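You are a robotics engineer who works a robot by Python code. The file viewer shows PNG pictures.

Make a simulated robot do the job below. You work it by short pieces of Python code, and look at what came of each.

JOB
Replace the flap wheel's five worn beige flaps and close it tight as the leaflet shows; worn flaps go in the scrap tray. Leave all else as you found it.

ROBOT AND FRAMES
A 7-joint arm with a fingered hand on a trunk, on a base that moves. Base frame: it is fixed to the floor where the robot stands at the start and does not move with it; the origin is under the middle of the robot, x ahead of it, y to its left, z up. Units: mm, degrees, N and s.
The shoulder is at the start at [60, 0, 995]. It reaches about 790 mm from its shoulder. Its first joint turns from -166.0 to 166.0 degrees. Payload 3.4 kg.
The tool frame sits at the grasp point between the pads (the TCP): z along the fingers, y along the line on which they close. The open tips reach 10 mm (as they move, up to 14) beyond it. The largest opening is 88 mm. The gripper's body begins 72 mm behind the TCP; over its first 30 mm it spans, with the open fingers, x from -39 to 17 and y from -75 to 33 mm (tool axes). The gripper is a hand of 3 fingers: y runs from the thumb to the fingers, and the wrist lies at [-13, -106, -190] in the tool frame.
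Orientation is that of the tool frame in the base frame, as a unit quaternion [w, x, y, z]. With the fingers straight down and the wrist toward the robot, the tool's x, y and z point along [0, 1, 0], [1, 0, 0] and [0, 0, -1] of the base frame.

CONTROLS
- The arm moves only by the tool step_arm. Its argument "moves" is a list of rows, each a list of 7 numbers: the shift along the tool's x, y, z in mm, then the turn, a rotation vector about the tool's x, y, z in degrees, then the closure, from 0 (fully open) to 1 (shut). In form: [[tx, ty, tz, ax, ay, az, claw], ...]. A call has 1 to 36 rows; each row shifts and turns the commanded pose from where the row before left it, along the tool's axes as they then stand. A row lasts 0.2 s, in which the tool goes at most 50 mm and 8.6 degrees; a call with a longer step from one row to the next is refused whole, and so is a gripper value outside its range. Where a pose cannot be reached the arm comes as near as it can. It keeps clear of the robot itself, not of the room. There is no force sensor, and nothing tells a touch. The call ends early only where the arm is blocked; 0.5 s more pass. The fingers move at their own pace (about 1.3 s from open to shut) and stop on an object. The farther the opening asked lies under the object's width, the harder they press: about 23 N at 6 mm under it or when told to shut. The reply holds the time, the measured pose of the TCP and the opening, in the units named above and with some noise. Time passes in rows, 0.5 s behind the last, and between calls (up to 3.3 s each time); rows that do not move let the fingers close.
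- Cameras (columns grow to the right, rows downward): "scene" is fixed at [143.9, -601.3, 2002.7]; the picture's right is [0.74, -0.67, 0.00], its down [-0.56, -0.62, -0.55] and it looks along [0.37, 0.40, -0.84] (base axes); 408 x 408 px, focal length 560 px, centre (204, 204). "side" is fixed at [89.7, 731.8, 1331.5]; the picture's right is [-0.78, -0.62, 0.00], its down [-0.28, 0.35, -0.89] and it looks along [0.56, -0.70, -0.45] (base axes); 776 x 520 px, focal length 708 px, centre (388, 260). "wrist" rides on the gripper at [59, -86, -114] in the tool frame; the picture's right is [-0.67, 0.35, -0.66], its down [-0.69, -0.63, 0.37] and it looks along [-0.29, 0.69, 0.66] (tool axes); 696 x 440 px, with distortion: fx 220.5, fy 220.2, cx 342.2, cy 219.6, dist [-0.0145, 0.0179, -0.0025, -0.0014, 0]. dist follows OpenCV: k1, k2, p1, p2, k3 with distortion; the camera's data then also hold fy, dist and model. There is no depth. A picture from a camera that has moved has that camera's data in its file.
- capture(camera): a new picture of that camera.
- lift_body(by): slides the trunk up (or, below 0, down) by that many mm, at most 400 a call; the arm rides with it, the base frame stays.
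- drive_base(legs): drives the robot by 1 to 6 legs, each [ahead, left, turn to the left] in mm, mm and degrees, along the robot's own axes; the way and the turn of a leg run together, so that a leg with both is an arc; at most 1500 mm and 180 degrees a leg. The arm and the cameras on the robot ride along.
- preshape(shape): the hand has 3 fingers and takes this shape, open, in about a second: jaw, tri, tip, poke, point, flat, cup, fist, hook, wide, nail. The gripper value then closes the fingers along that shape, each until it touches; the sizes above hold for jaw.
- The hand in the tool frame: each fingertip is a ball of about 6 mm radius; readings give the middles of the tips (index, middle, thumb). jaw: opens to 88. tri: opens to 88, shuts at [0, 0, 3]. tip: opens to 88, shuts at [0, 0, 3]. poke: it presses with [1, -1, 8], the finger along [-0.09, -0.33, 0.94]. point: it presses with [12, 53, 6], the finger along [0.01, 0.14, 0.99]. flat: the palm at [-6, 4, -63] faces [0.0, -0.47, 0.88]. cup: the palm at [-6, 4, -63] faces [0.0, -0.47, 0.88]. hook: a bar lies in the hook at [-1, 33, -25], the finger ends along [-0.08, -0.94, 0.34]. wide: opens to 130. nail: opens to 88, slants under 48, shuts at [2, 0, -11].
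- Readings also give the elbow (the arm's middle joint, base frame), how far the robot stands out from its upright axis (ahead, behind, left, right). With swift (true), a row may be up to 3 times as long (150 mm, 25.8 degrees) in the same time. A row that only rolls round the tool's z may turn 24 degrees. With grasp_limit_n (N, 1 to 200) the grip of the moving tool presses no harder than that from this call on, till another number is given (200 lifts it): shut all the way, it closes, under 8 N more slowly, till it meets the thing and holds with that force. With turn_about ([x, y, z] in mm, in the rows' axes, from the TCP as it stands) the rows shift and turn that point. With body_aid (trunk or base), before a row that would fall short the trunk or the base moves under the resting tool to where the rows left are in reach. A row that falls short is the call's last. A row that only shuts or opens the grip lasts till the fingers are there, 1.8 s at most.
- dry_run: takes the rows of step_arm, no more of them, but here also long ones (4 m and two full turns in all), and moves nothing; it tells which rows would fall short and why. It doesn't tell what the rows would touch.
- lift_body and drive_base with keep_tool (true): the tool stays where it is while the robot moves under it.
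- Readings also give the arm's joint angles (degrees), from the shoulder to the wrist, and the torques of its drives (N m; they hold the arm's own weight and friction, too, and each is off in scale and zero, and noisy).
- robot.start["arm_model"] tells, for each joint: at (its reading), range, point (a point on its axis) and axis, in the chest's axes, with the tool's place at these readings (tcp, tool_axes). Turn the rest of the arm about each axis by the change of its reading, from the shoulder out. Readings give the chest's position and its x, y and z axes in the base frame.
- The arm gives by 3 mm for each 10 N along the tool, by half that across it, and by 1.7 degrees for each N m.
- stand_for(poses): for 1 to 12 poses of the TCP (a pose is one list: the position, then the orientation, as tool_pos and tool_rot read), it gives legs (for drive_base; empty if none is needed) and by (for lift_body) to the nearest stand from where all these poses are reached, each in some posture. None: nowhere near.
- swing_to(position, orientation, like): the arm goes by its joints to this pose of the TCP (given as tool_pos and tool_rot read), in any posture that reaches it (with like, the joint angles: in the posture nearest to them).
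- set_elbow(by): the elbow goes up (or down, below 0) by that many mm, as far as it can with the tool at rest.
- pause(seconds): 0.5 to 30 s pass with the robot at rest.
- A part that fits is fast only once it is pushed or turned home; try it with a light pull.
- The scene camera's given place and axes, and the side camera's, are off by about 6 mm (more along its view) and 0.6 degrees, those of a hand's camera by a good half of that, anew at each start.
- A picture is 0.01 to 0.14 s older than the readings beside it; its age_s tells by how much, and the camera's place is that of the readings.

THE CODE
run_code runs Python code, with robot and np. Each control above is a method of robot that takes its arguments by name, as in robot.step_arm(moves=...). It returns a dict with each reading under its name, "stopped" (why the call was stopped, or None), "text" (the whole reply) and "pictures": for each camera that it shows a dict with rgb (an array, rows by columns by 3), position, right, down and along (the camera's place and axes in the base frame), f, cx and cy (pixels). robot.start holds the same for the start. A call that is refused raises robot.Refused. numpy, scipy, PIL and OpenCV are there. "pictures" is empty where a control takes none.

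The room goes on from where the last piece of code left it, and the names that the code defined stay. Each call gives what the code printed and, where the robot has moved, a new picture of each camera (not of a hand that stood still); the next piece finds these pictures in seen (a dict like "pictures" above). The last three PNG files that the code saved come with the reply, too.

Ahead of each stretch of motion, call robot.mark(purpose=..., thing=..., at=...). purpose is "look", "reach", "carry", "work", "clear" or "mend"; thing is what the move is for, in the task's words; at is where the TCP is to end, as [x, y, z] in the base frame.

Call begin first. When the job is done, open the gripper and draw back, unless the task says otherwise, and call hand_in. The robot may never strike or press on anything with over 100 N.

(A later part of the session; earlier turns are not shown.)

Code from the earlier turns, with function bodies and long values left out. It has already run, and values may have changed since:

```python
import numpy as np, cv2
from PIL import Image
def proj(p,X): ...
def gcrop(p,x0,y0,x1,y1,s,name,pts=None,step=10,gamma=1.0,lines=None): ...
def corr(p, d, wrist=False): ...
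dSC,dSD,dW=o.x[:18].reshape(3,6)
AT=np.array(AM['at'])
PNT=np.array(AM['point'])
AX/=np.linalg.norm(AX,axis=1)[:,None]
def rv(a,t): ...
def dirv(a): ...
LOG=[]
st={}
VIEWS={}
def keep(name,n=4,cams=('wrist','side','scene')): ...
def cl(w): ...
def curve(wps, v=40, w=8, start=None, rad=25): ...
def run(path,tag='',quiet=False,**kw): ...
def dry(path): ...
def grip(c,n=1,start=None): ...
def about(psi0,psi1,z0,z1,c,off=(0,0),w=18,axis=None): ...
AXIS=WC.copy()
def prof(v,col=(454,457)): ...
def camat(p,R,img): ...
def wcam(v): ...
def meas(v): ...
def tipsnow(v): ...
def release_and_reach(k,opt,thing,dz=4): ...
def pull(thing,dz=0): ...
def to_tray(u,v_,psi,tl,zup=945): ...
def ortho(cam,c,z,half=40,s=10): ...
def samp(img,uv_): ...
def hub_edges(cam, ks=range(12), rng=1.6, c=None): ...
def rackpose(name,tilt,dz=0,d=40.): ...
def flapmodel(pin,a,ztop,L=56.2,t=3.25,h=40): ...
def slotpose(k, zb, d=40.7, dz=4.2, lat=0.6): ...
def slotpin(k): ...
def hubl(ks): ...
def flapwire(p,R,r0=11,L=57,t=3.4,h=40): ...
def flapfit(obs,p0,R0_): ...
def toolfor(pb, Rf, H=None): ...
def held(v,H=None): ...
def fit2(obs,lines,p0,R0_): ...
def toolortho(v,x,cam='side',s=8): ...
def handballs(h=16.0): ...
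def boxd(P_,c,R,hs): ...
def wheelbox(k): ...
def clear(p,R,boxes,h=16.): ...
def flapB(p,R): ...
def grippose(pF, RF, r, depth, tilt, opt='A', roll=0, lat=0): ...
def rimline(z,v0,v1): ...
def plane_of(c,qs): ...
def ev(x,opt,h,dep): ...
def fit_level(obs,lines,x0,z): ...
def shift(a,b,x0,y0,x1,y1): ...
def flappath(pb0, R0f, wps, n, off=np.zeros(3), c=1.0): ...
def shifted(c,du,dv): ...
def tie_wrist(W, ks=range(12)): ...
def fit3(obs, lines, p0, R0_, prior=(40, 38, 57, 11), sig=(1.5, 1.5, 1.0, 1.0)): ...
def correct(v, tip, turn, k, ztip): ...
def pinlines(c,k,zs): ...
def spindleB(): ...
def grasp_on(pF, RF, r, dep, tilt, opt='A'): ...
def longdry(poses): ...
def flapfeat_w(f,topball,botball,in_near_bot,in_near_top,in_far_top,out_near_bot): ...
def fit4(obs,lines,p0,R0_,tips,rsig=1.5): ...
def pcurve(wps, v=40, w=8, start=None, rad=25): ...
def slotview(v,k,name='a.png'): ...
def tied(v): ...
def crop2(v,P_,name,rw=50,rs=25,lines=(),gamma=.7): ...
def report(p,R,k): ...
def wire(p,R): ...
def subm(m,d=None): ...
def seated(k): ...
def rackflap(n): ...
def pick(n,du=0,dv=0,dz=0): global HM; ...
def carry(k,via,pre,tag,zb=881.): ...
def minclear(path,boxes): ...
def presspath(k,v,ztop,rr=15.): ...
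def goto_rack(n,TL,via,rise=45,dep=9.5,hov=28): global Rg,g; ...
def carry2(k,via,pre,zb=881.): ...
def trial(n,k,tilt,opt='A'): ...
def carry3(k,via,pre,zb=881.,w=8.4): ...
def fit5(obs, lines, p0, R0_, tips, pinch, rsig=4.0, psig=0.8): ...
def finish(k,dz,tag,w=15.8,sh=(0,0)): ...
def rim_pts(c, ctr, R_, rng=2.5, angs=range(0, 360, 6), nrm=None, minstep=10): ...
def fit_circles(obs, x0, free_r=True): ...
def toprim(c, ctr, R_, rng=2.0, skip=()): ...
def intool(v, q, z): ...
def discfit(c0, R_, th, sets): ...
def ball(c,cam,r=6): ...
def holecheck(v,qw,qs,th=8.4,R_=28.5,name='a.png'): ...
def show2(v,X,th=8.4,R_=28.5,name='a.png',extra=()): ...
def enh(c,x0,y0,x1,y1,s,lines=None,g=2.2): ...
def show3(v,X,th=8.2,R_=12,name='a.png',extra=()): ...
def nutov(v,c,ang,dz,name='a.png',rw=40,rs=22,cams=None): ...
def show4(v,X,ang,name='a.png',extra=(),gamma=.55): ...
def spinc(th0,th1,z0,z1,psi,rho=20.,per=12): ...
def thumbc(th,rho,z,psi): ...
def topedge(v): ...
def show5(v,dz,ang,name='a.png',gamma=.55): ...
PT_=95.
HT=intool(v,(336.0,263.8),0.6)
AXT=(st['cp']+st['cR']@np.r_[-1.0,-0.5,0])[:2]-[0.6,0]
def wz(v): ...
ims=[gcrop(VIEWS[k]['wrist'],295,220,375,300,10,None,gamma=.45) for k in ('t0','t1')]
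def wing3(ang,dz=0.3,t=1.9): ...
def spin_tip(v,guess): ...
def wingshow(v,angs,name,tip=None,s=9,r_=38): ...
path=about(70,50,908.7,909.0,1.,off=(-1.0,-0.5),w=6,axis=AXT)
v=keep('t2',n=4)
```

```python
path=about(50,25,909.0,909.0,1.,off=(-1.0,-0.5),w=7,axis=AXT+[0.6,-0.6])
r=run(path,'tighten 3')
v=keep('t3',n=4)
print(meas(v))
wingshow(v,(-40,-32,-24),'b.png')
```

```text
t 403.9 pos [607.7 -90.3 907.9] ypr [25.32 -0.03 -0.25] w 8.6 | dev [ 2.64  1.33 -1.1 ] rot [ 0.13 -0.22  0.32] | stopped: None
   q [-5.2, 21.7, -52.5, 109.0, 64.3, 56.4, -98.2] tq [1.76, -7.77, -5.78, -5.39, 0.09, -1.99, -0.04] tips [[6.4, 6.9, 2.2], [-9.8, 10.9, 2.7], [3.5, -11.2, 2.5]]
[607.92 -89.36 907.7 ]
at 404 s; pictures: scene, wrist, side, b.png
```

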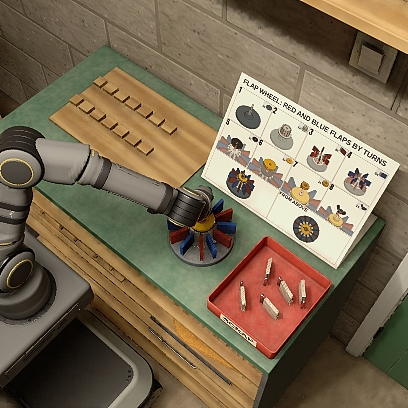

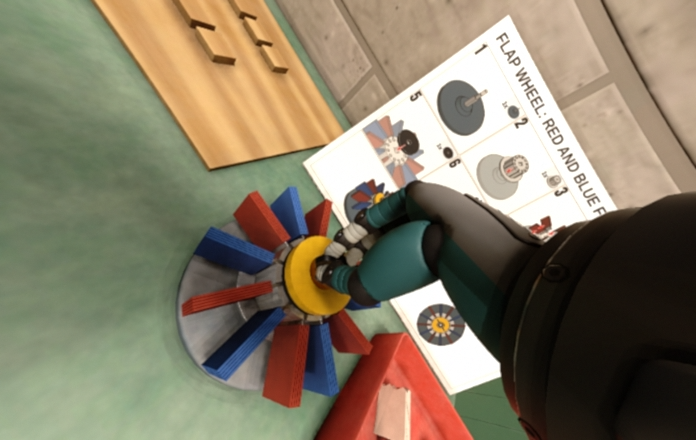

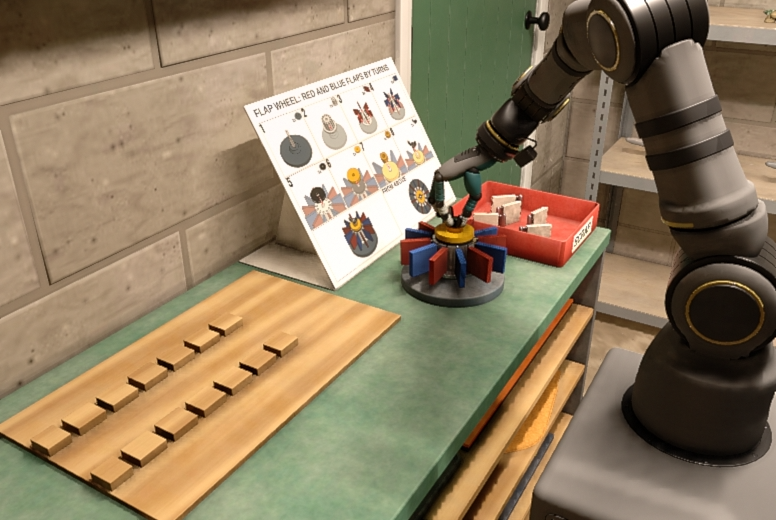

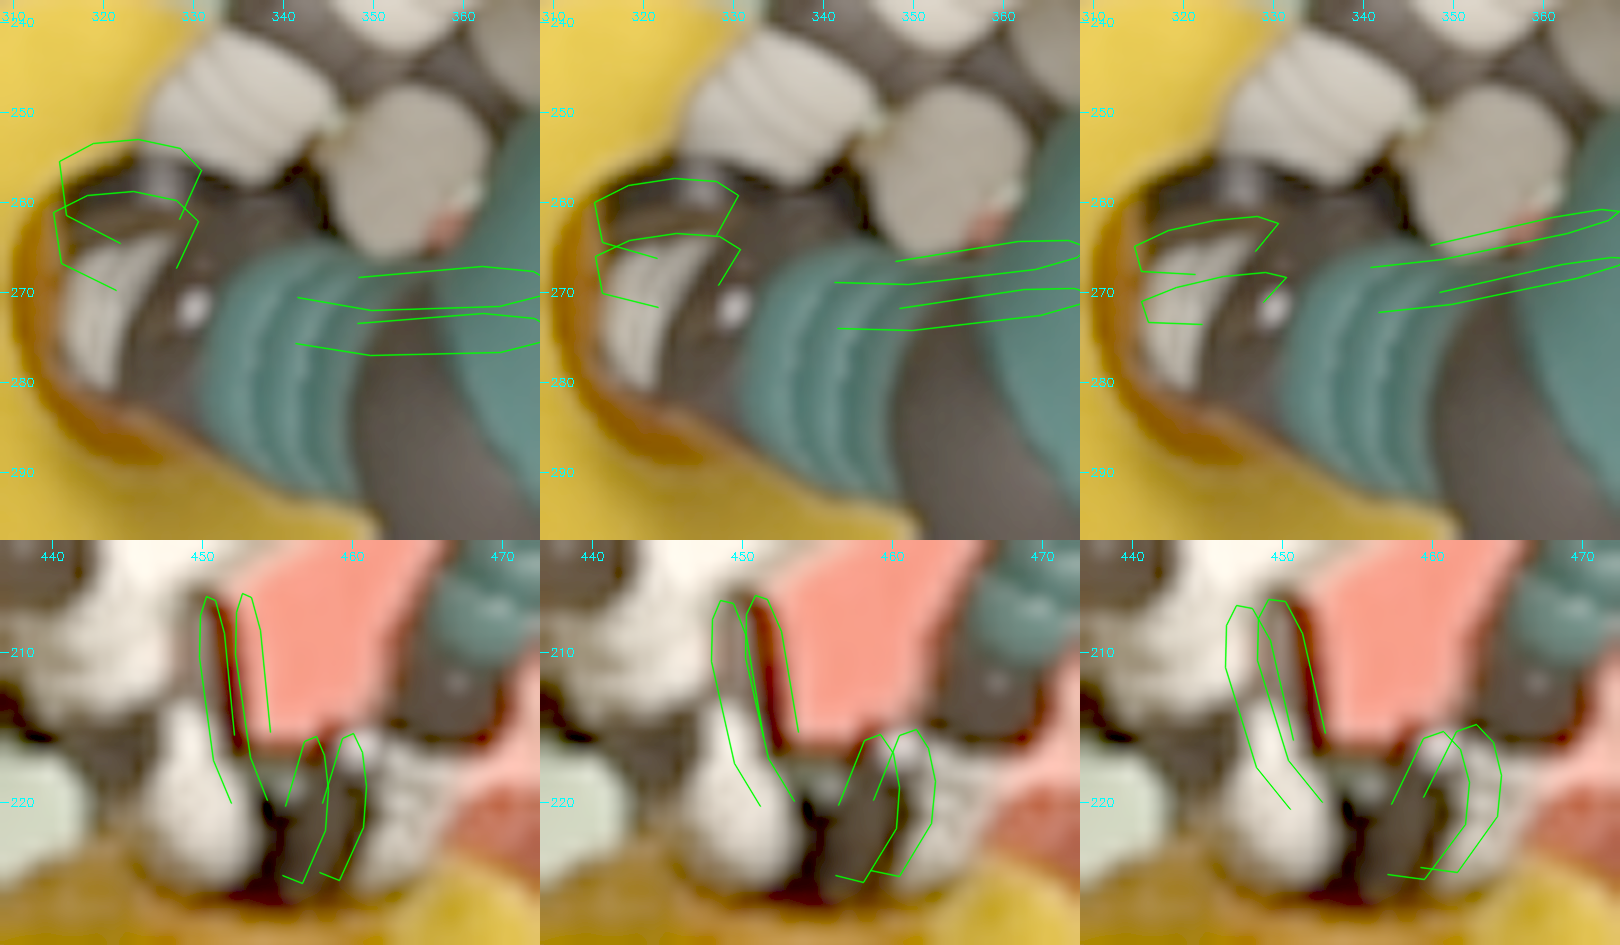

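```python
def frames(r):
    q=np.array(r['joint angles']);R=np.eye(3);t=np.zeros(3);ps=[];ax=[];Rs=[];ts=[]
    for i in range(7):
        ps.append(R@PNT[i]+t);ax.append(R@AX[i])
        Ri=rv(AX[i],np.radians(q[i]-AT[i]));t=t+R@(PNT[i]-Ri@PNT[i]);R=R@Ri;Rs.append(R.copy());ts.append(t.copy())
    A=np.array(r['chest axes']).T;c=np.array(r['chest position'])
    return np.array([c+A@p for p in ps])/1000,np.array([A@a for a in ax]),[A@R_ for R_ in Rs]
def feats(r,j):
    ps,ax,Rs=frames(r);g=np.array([0,0,1.]);f=[1.]
    for i in range(j,7):
        for k in range(3): f.append(ax[j]@np.cross(Rs[i][:,k],g))
    return np.array(f)
free=[r for t,r in LOG if not any(w in t for w in ('grip','crack','stroke','pull','spin','tighten','nail','press',' in','_in','astride spacer'))]
print(len(free))
GM=[];SG=[]
for j in range(7):
    A_=np.array([feats(r,j) for r in free]);y=np.array([r['joint torques'][j] for r in free]);w=np.ones(len(y))
    for it in range(8):
        x=np.linalg.solve((A_*w[:,None]).T@A_+1e-3*np.eye(A_.shape[1]),(A_*w[:,None]).T@y);e=y-A_@x;s=1.48*np.median(np.abs(e));w=1/(1+(e/(2*s))**2)
    GM.append(x);SG.append(s)
SG=np.array(SG);print(SG)
def wrench(rs,at=None):
    rs=rs if isinstance(rs,list) else [rs];r=rs[-1];ps,ax,_=frames(r);P0=(np.r_[AXIS,907] if at is None else at)/1000
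    e=np.mean([np.array(x['joint torques']) for x in rs],0)-np.array([feats(r,j)@GM[j] for j in range(7)])
    J=np.array([np.r_[np.cross(ax[j],P0-ps[j]),ax[j]] for j in range(7)])
    prior=np.diag([0,0,0,1/.12,1/.12,0.])
    M=np.vstack([J/SG[:,None],prior]);x=np.linalg.lstsq(M,np.r_[e/SG,np.zeros(6)],rcond=None)[0]
    return x,np.sqrt(np.diag(np.linalg.inv(M.T@M)))
for t,r in LOG[2:8]+LOG[-12:]:
    x,s=wrench(r);print('%-18s'%t,np.round(x,2),np.round(s[[0,1,2,5]],2))
rs=[robot.capture(camera='scene') for i in range(6)];print([x.get('joint torques') for x in rs])
```

```text
96
[0.31 0.38 0.21 0.22 0.05 0.07 0.05]
grip nut           [-1.19 -0.09  0.61  0.02 -0.08  0.02] [0.72 0.5  0.74 0.09]
crack              [-3.79  2.71 -0.06  0.1   0.02  0.1 ] [0.61 0.49 0.62 0.08]
stroke1            [-1.78 -4.33  0.16  0.1  -0.03 -0.02] [0.62 0.49 0.54 0.07]
back1              [-0.4   0.44  0.04  0.02 -0.    0.06] [0.66 0.58 0.71 0.09]
stroke2            [-4.54  1.07  0.85  0.11 -0.02  0.04] [0.61 0.5  0.54 0.07]
stroke3            [ 7.44 -0.38  0.83 -0.07  0.07  0.28] [0.6  0.49 0.54 0.07]
nut on             [ 0.32 -1.1  -0.01 -0.01 -0.01 -0.04] [0.59 0.5  0.55 0.07]
nut stroke 1       [-2.67  1.02 -2.37  0.03  0.05 -0.09] [0.6  0.53 0.55 0.09]
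nut back 1         [ 0.22 -0.03  0.21  0.    0.09  0.09] [0.57 0.5  0.6  0.08]
nut spin 1         [ 0.9  -1.9  -0.71  0.05 -0.06 -0.05] [0.58 0.47 0.62 0.06]
nut spin 2         [-1.95  1.5   1.29 -0.09  0.03 -0.04] [0.58 0.49 0.62 0.07]
nut spin 3         [ 2.01  0.57 -0.76  0.04 -0.06 -0.06] [0.61 0.48 0.67 0.06]
nut spin 4         [ 2.71 -2.89 -0.5   0.03  0.01 -0.01] [0.59 0.47 0.63 0.06]
astride nut tight  [ 0.2  -0.28 -0.15 -0.02 -0.02  0.05] [0.59 0.51 0.55 0.07]
grip nut tight     [ 2.43 -1.62 -0.23 -0.    0.01  0.06] [0.59 0.51 0.55 0.07]
tighten 1          [ 1.84 -1.75 -0.41 -0.06 -0.04 -0.11] [0.57 0.51 0.56 0.08]
tighten 2          [ 2.79 -3.89  1.49 -0.12  0.   -0.14] [0.57 0.51 0.6  0.08]
tighten 3          [ 1.91 -7.77  0.01 -0.12 -0.03 -0.3 ] [0.65 0.52 0.7  0.08]
[None, None, None, None, None, None]
at 404 s; pictures: none, as the robot has not moved
```

```python
AXT2=AXT+[0.4,0.5]
path=about(25,5,909.0,909.0,1.,off=(-1.0,-0.5),w=6,axis=AXT2)
dry(path)
r=run(path,'tighten 4')
v=keep('t4',n=4)
print(meas(v),np.round(wrench(r)[0],2))
wingshow(v,(-56,-48,-40),'b.png')
```

```text
every row is in reach
fingertips at the last pose, as now bent (base frame): [[613.0, -85.0, 905.0], [620.0, -100.0, 905.0], [596.0, -88.0, 906.0]]
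t 405.3 pos [607.7 -87.2 906.8] ypr [ 5.91 -0.24 -0.09] w 7.9 | dev [ 2.46  3.41 -2.2 ] rot [ 0.25 -0.07  0.91] | stopped: None
   q [-15.4, 14.9, -57.0, 116.5, 60.7, 38.9, -79.4] tq [2.57, -5.61, -6.49, -6.42, -0.08, -2.5, -0.03] tips [[5.9, 4.4, 3.1], [-9.8, 10.9, 2.7], [-0.2, -10.8, 2.3]]
[607.5  -87.25 907.07] [ 1.69 -9.99  1.32 -0.06  0.03 -0.29]
at 405 s; pictures: scene, wrist, side, b.png
```

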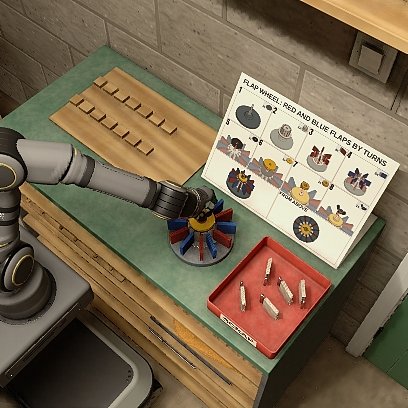

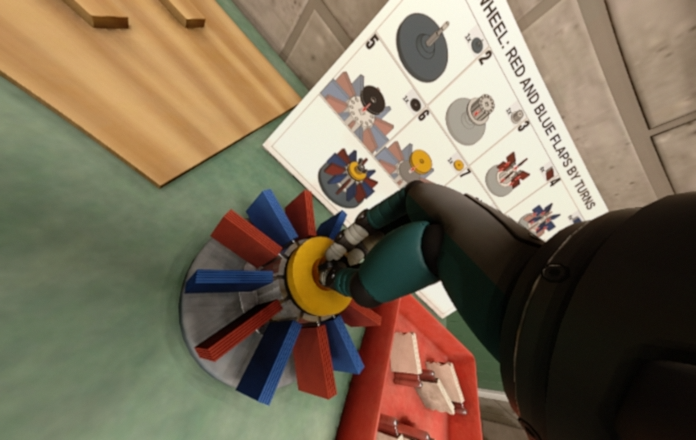

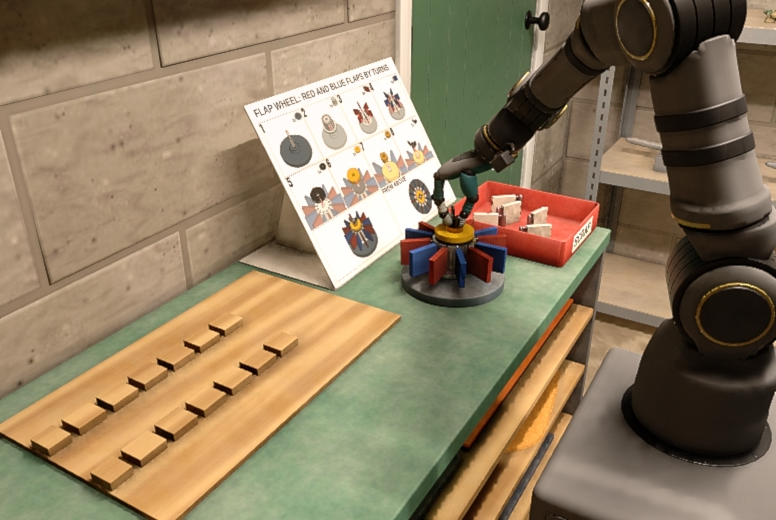

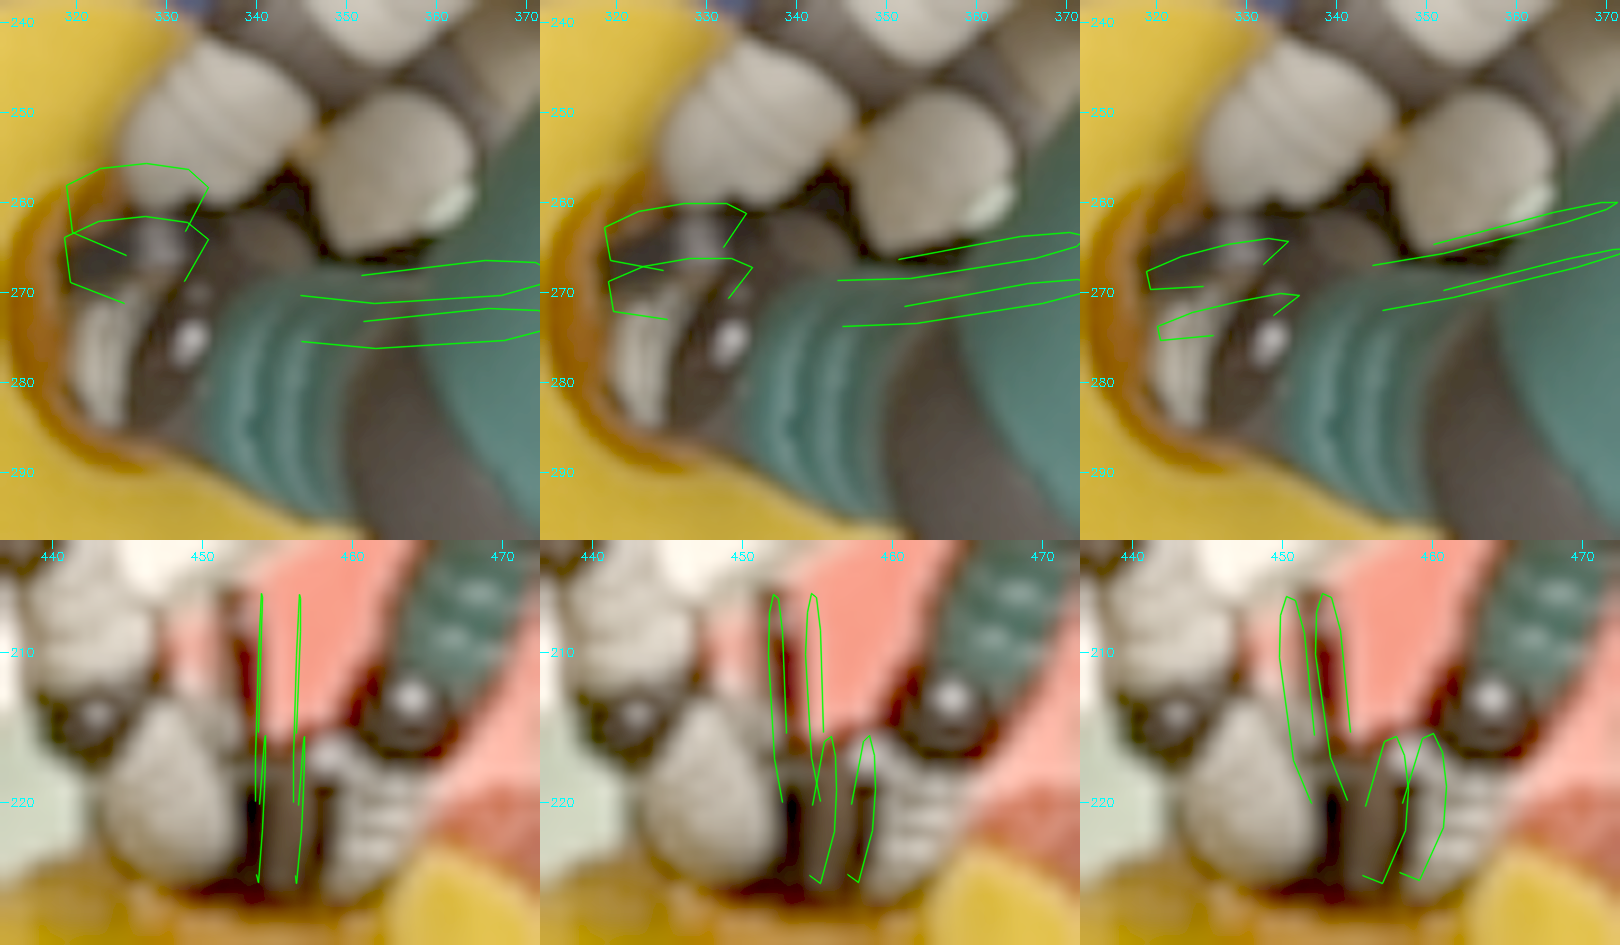

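```python
wingshow(VIEWS['crack'],(103,112,121),'a.png')
wingshow(VIEWS['stroke1'],(176,186,196),'b.png')
```

```text
at 405 s; pictures: a.png, b.png
```

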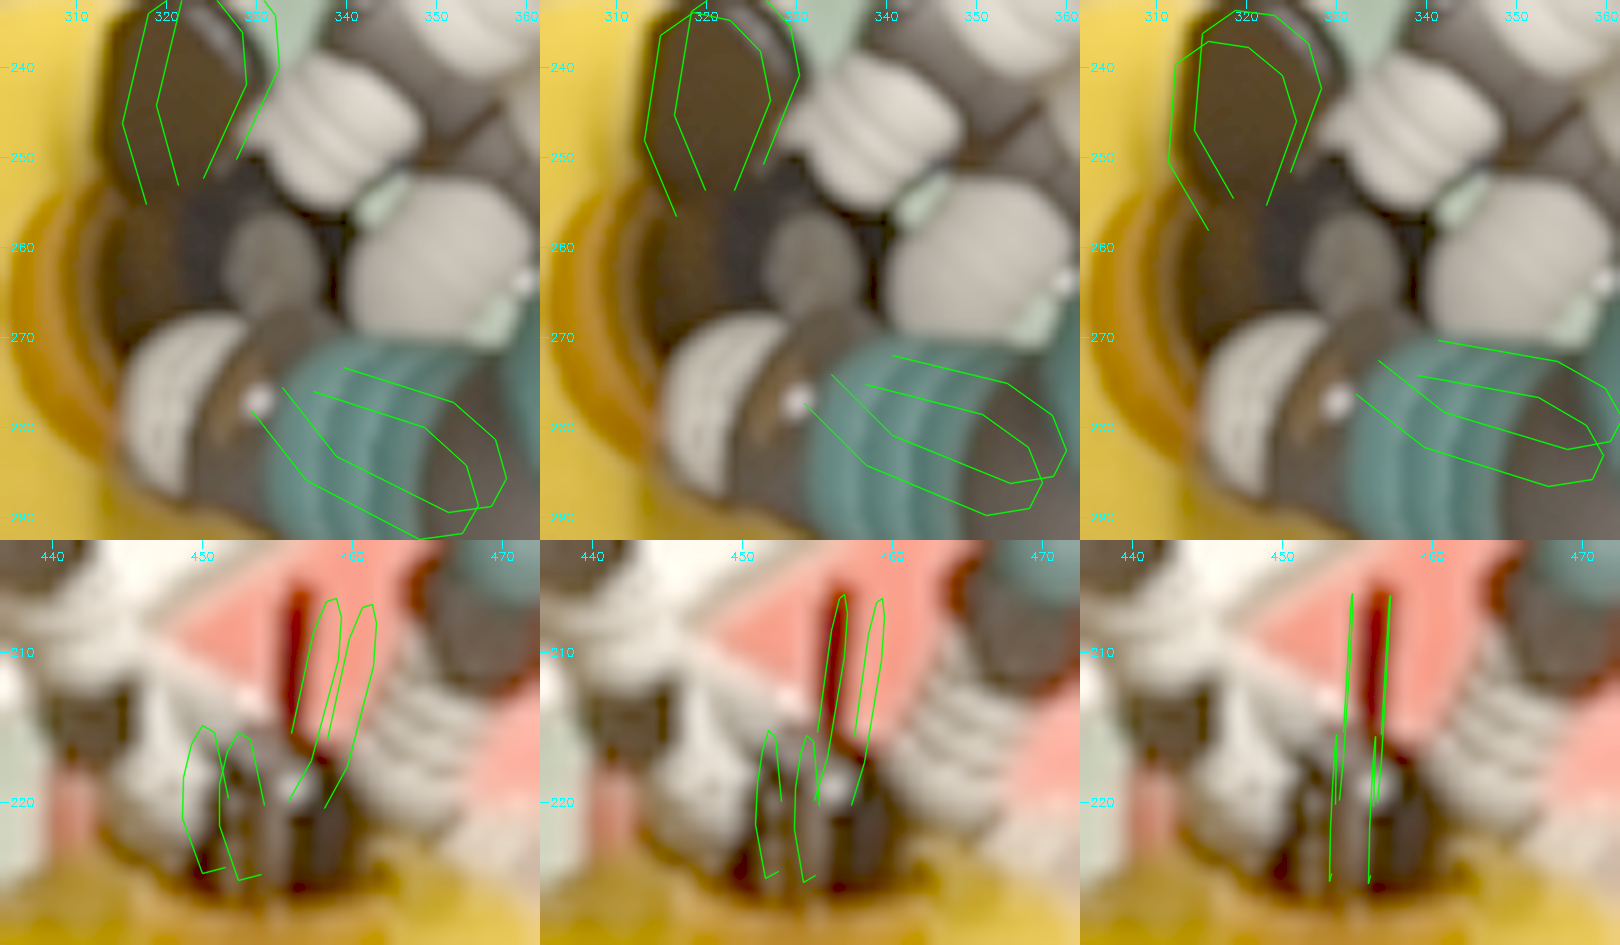

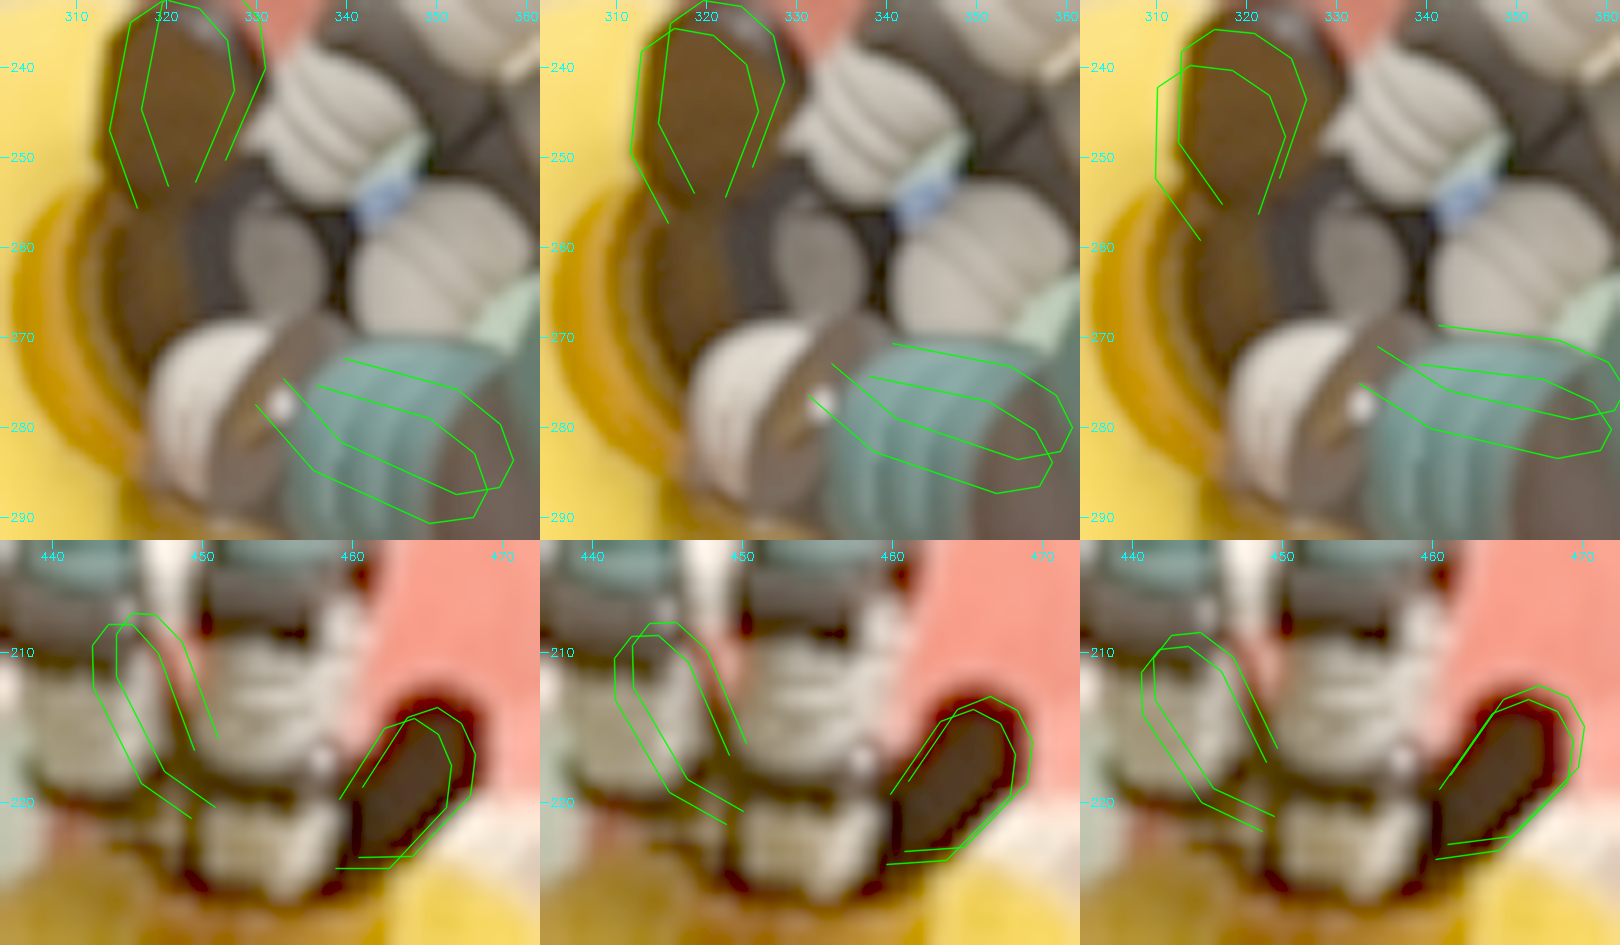

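```python
path=about(5,-9,909.2,909.4,1.,off=(-1.0,-0.5),w=5,axis=AXT2)
dry(path)
r=run(path,'tighten 5')
v=keep('t5',n=4)
print(meas(v),np.round(wrench(r)[0],2))
wingshow(v,(-58,-52,-46),'b.png')
ims=[gcrop(VIEWS[k]['side'],440,202,470,230,18,None,gamma=.5) for k in ('t3','t4','t5')]
Image.fromarray(np.hstack(ims)).save('a.png')
```

```text
every row is in reach
fingertips at the last pose, as now bent (base frame): [[614.0, -87.0, 905.0], [617.0, -103.0, 905.0], [597.0, -90.0, 906.0]]
t 406.7 pos [609.1 -83.9 907.2] ypr [-8.03 -0.57 -0.04] w 8.2 | dev [ 3.62  6.84 -2.2 ] rot [ 0.56 -0.13  0.97] | stopped: None
   q [-26.0, 11.7, -62.8, 120.0, 52.0, 27.3, -58.5] tq [4.79, -5.46, -8.11, -5.94, -0.52, -2.81, -0.31] tips [[3.8, 4.7, 2.0], [-8.7, 11.8, 2.9], [-3.9, -12.6, 1.7]]
[609.14 -84.49 906.63] [ -2.72 -13.     3.87   0.12  -0.19  -0.04]
at 407 s; pictures: scene, wrist, side, b.png, a.png
```

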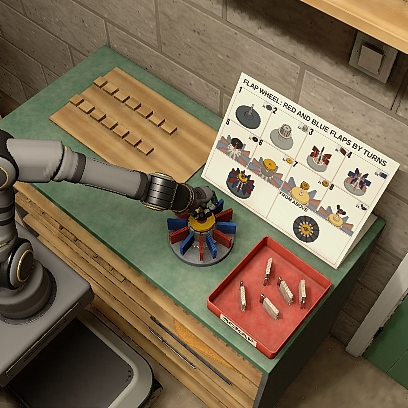

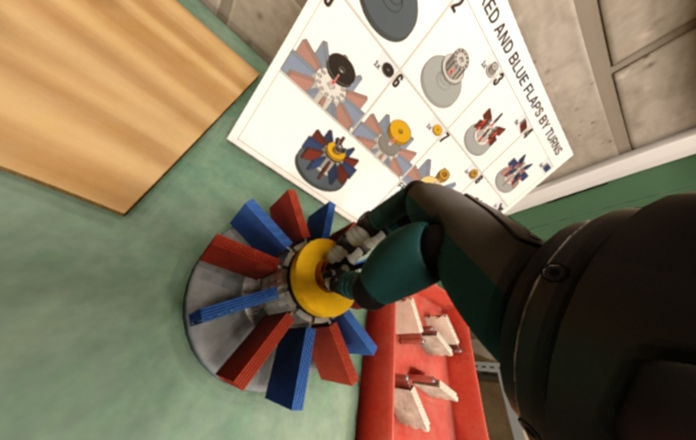

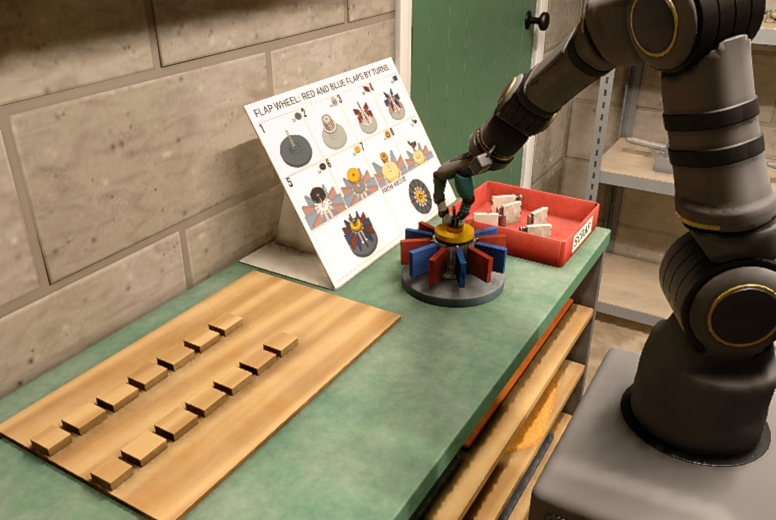

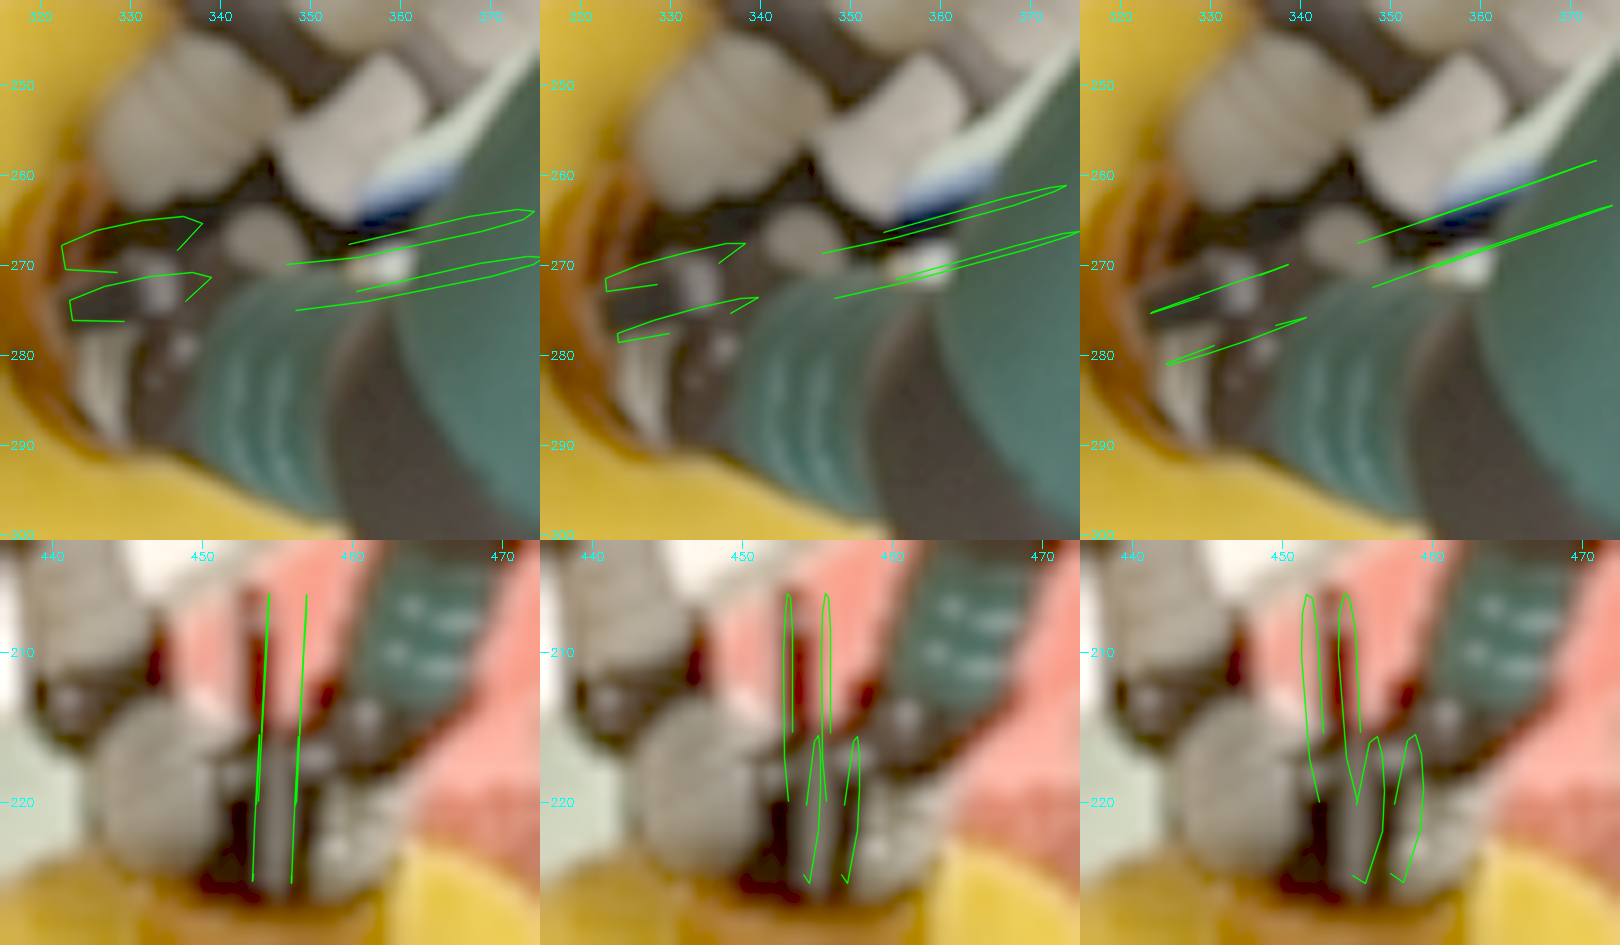

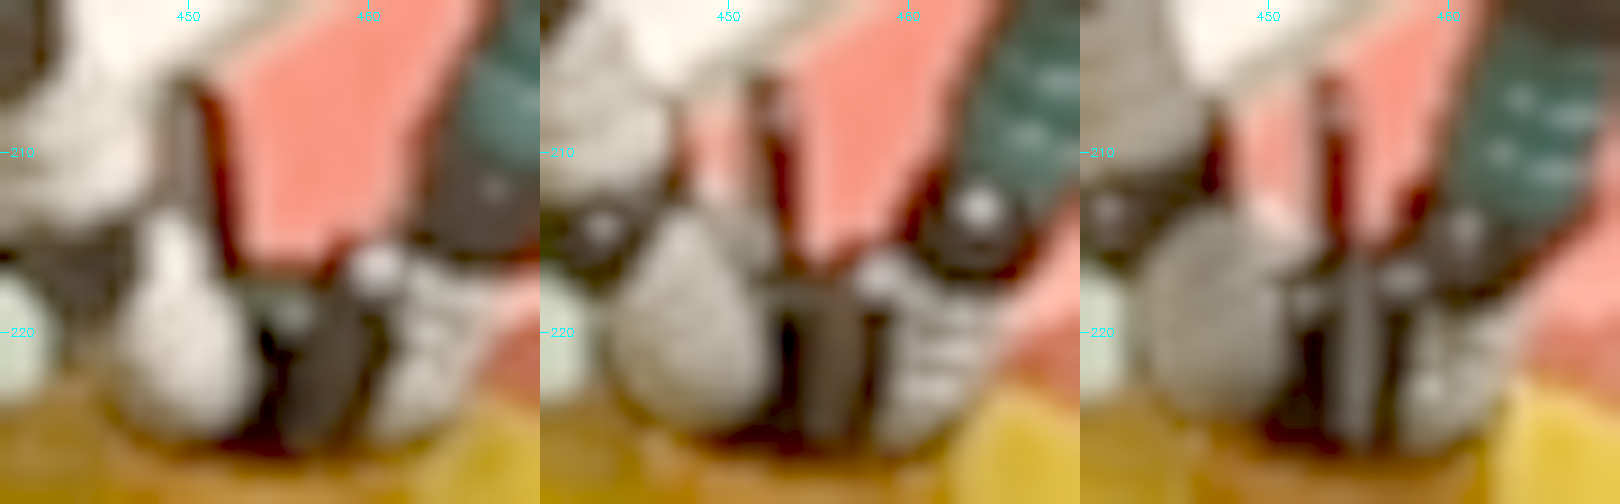

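```python
p0=st['cp'].copy();R=st['cR']
robot.mark(purpose='clear',thing='wing nut',at=[600,-90,965])
path=grip(cl(66),2)
path+=curve([(p0+[0,0,26],(-8,0),cl(70)),(p0+[-6,0,56],(0,0),cl(80))],v=18,w=8,start=path[-1],rad=12)
dry(path)
r=run(path,'nut release')
v=keep('fin1',n=8)
print(meas(v),prof(v),topedge(v))
wingshow(v,(-56,-49,-42),'b.png')
cw=wcam(v);u_,v_=proj(cw,np.r_[AXIS,860])[0]
gcrop(cw,u_-110,v_-110,u_+110,v_+110,5,'a.png',gamma=.7);
```

```text
every row is in reach
fingertips at the last pose, as now bent (base frame): [[607.0, -88.0, 962.0], [614.0, -100.0, 961.0], [590.0, -95.0, 963.0]]
t 409.9 pos [600.7 -92.7 964.1] ypr [ 0.24  0.16 -0.16] w 80.1 | dev [ 1.22 -1.96 -1.3 ] rot [-0.16 -0.16  0.24] | stopped: None
   q [-35.4, 3.5, -73.4, 114.1, 36.0, 36.6, -53.6] tq [-0.03, -3.42, -0.54, -5.16, 0.09, -0.21, 0.03] tips [[4.7, 45.5, 3.1], [-10.3, 45.1, 4.0], [0.5, -47.0, 2.7]]
[600.6  -92.1  963.98] [210. 178. 180. 157. 137. 134. 134. 133. 130. 123.  90.  94.  95.  79.  67.  63.  62.  57.  50.  38.  40.  40.  57.  88. 118. 123. 112.] 218.04166666666666
at 410 s; pictures: scene, wrist, side, b.png, a.png
```

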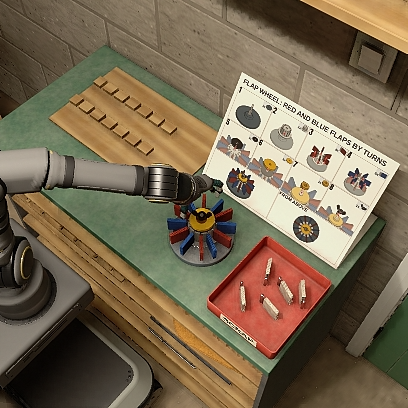

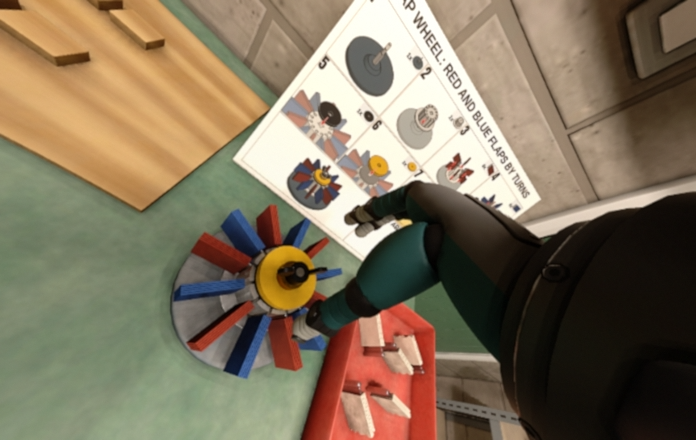

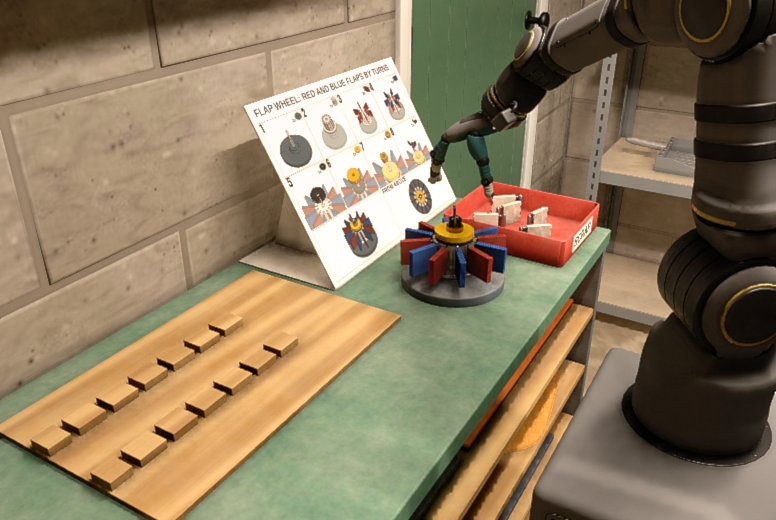

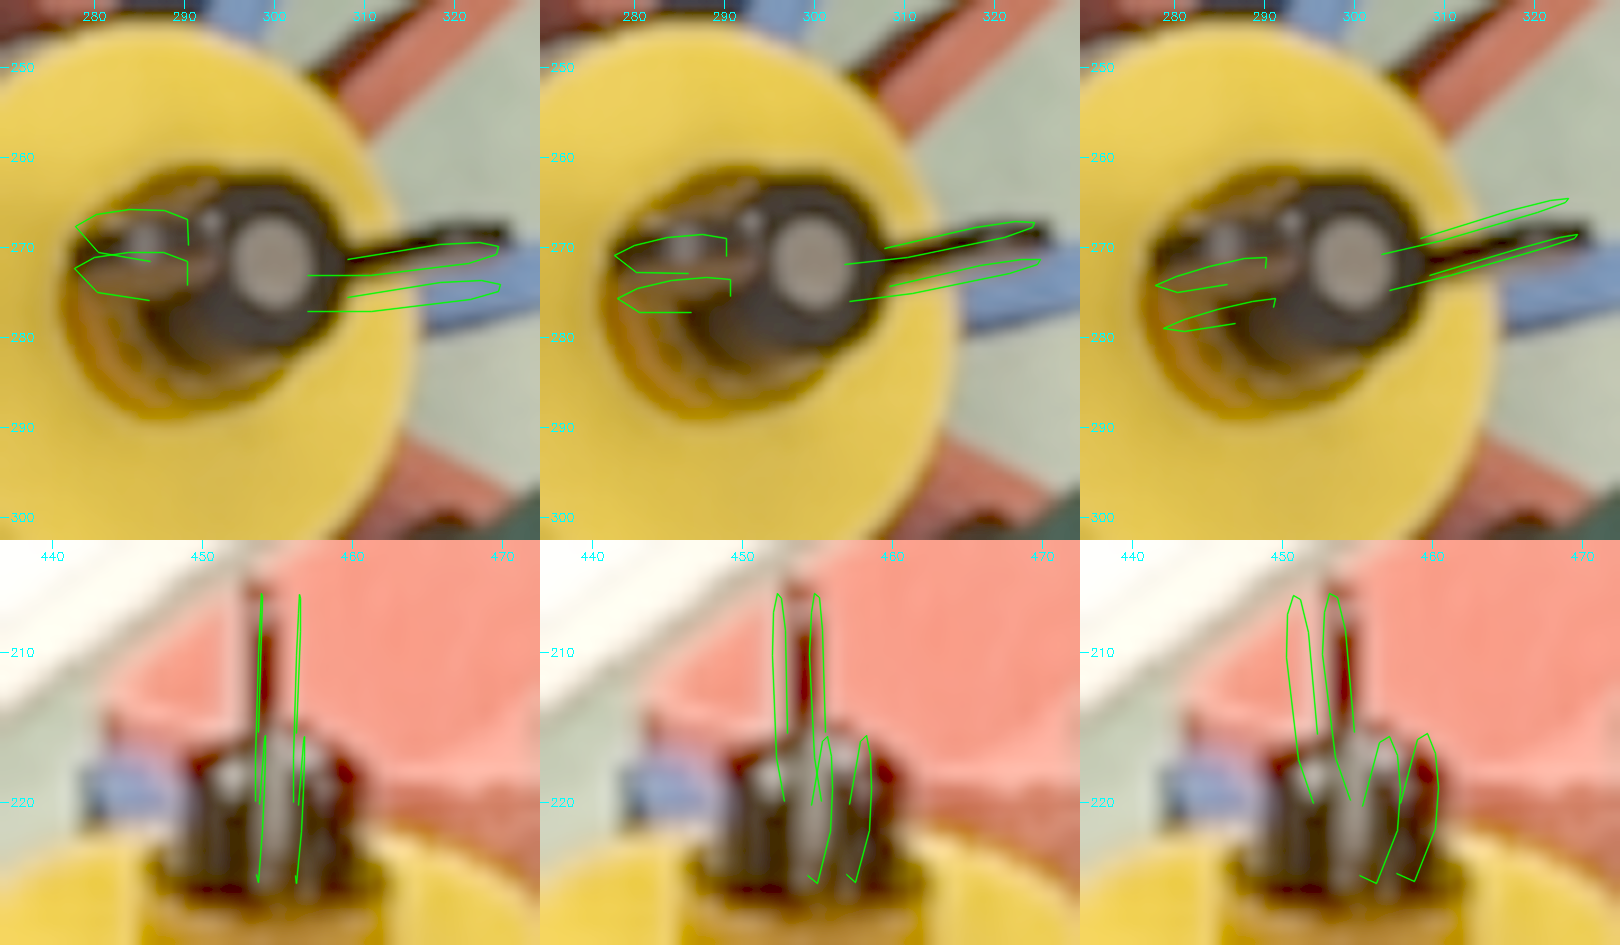

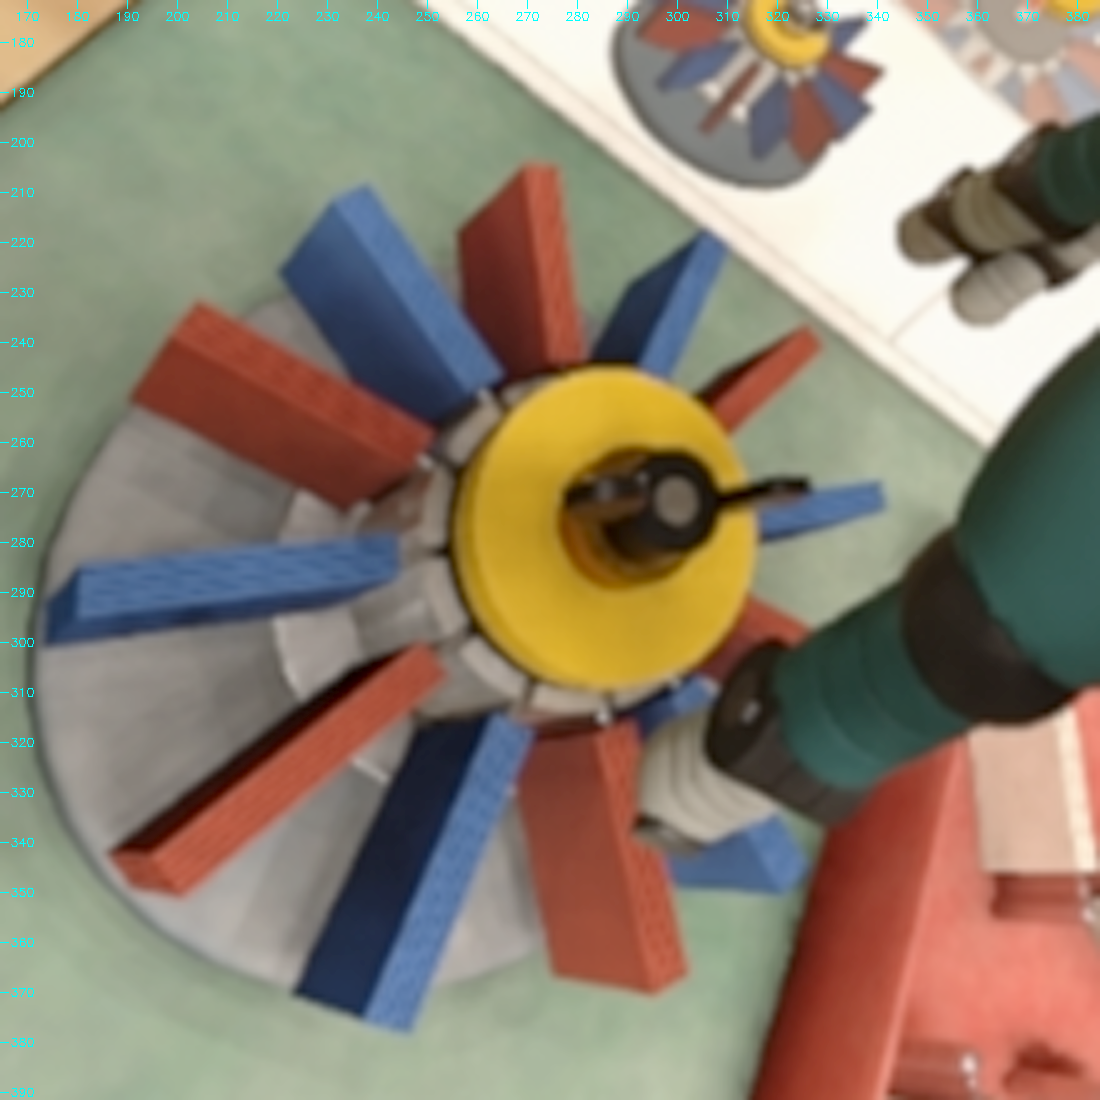

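```python
v=VIEWS['fin1'];v0=VIEWS['drive']
ims=[gcrop(x['side'],425,198,485,252,13,None,gamma=.6) for x in (v0,v)]
Image.fromarray(np.hstack(ims)).save('a.png')
for x in (v0,VIEWS['overnut'],v):
    g=x['side']['rgb'].astype(float)
    print([ (c,g[212:221,c,0].round().astype(int).tolist()) for c in (451,459)])
    print(g[220:246,449:451,0].mean(1).round().astype(int).tolist())
s0=robot.start['pictures']
Image.fromarray(np.hstack([cv2.resize(s0['scene']['rgb'],None,fx=2,fy=2,interpolation=cv2.INTER_CUBIC),cv2.resize(v['scene']['rgb'],None,fx=2,fy=2,interpolation=cv2.INTER_CUBIC)])).save('b.png')
Image.fromarray(np.hstack([s0['side']['rgb'],v['side']['rgb']])).save('c.png')
```

```text
[(451, [224, 213, 154, 94, 103, 69, 52, 56, 50]), (459, [78, 79, 81, 84, 68, 44, 33, 32, 36])]
[60, 58, 42, 44, 56, 56, 70, 104, 147, 152, 134, 128, 187, 240, 248, 255, 255, 247, 162, 141, 140, 137, 114, 53, 15, 48]
[(451, [242, 231, 165, 92, 83, 62, 53, 54, 49]), (459, [85, 86, 89, 92, 71, 41, 28, 26, 30])]
[52, 48, 38, 37, 46, 46, 60, 92, 130, 134, 118, 120, 187, 233, 236, 238, 240, 222, 154, 136, 134, 130, 108, 50, 12, 47]
[(451, [229, 227, 229, 226, 121, 48, 68, 47, 25]), (459, [242, 242, 242, 229, 155, 78, 40, 44, 29])]
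[38, 36, 36, 34, 32, 28, 34, 82, 137, 140, 126, 109, 144, 210, 214, 212, 211, 184, 133, 122, 118, 114, 79, 32, 12, 28]
at 410 s; pictures: a.png, b.png, c.png
```

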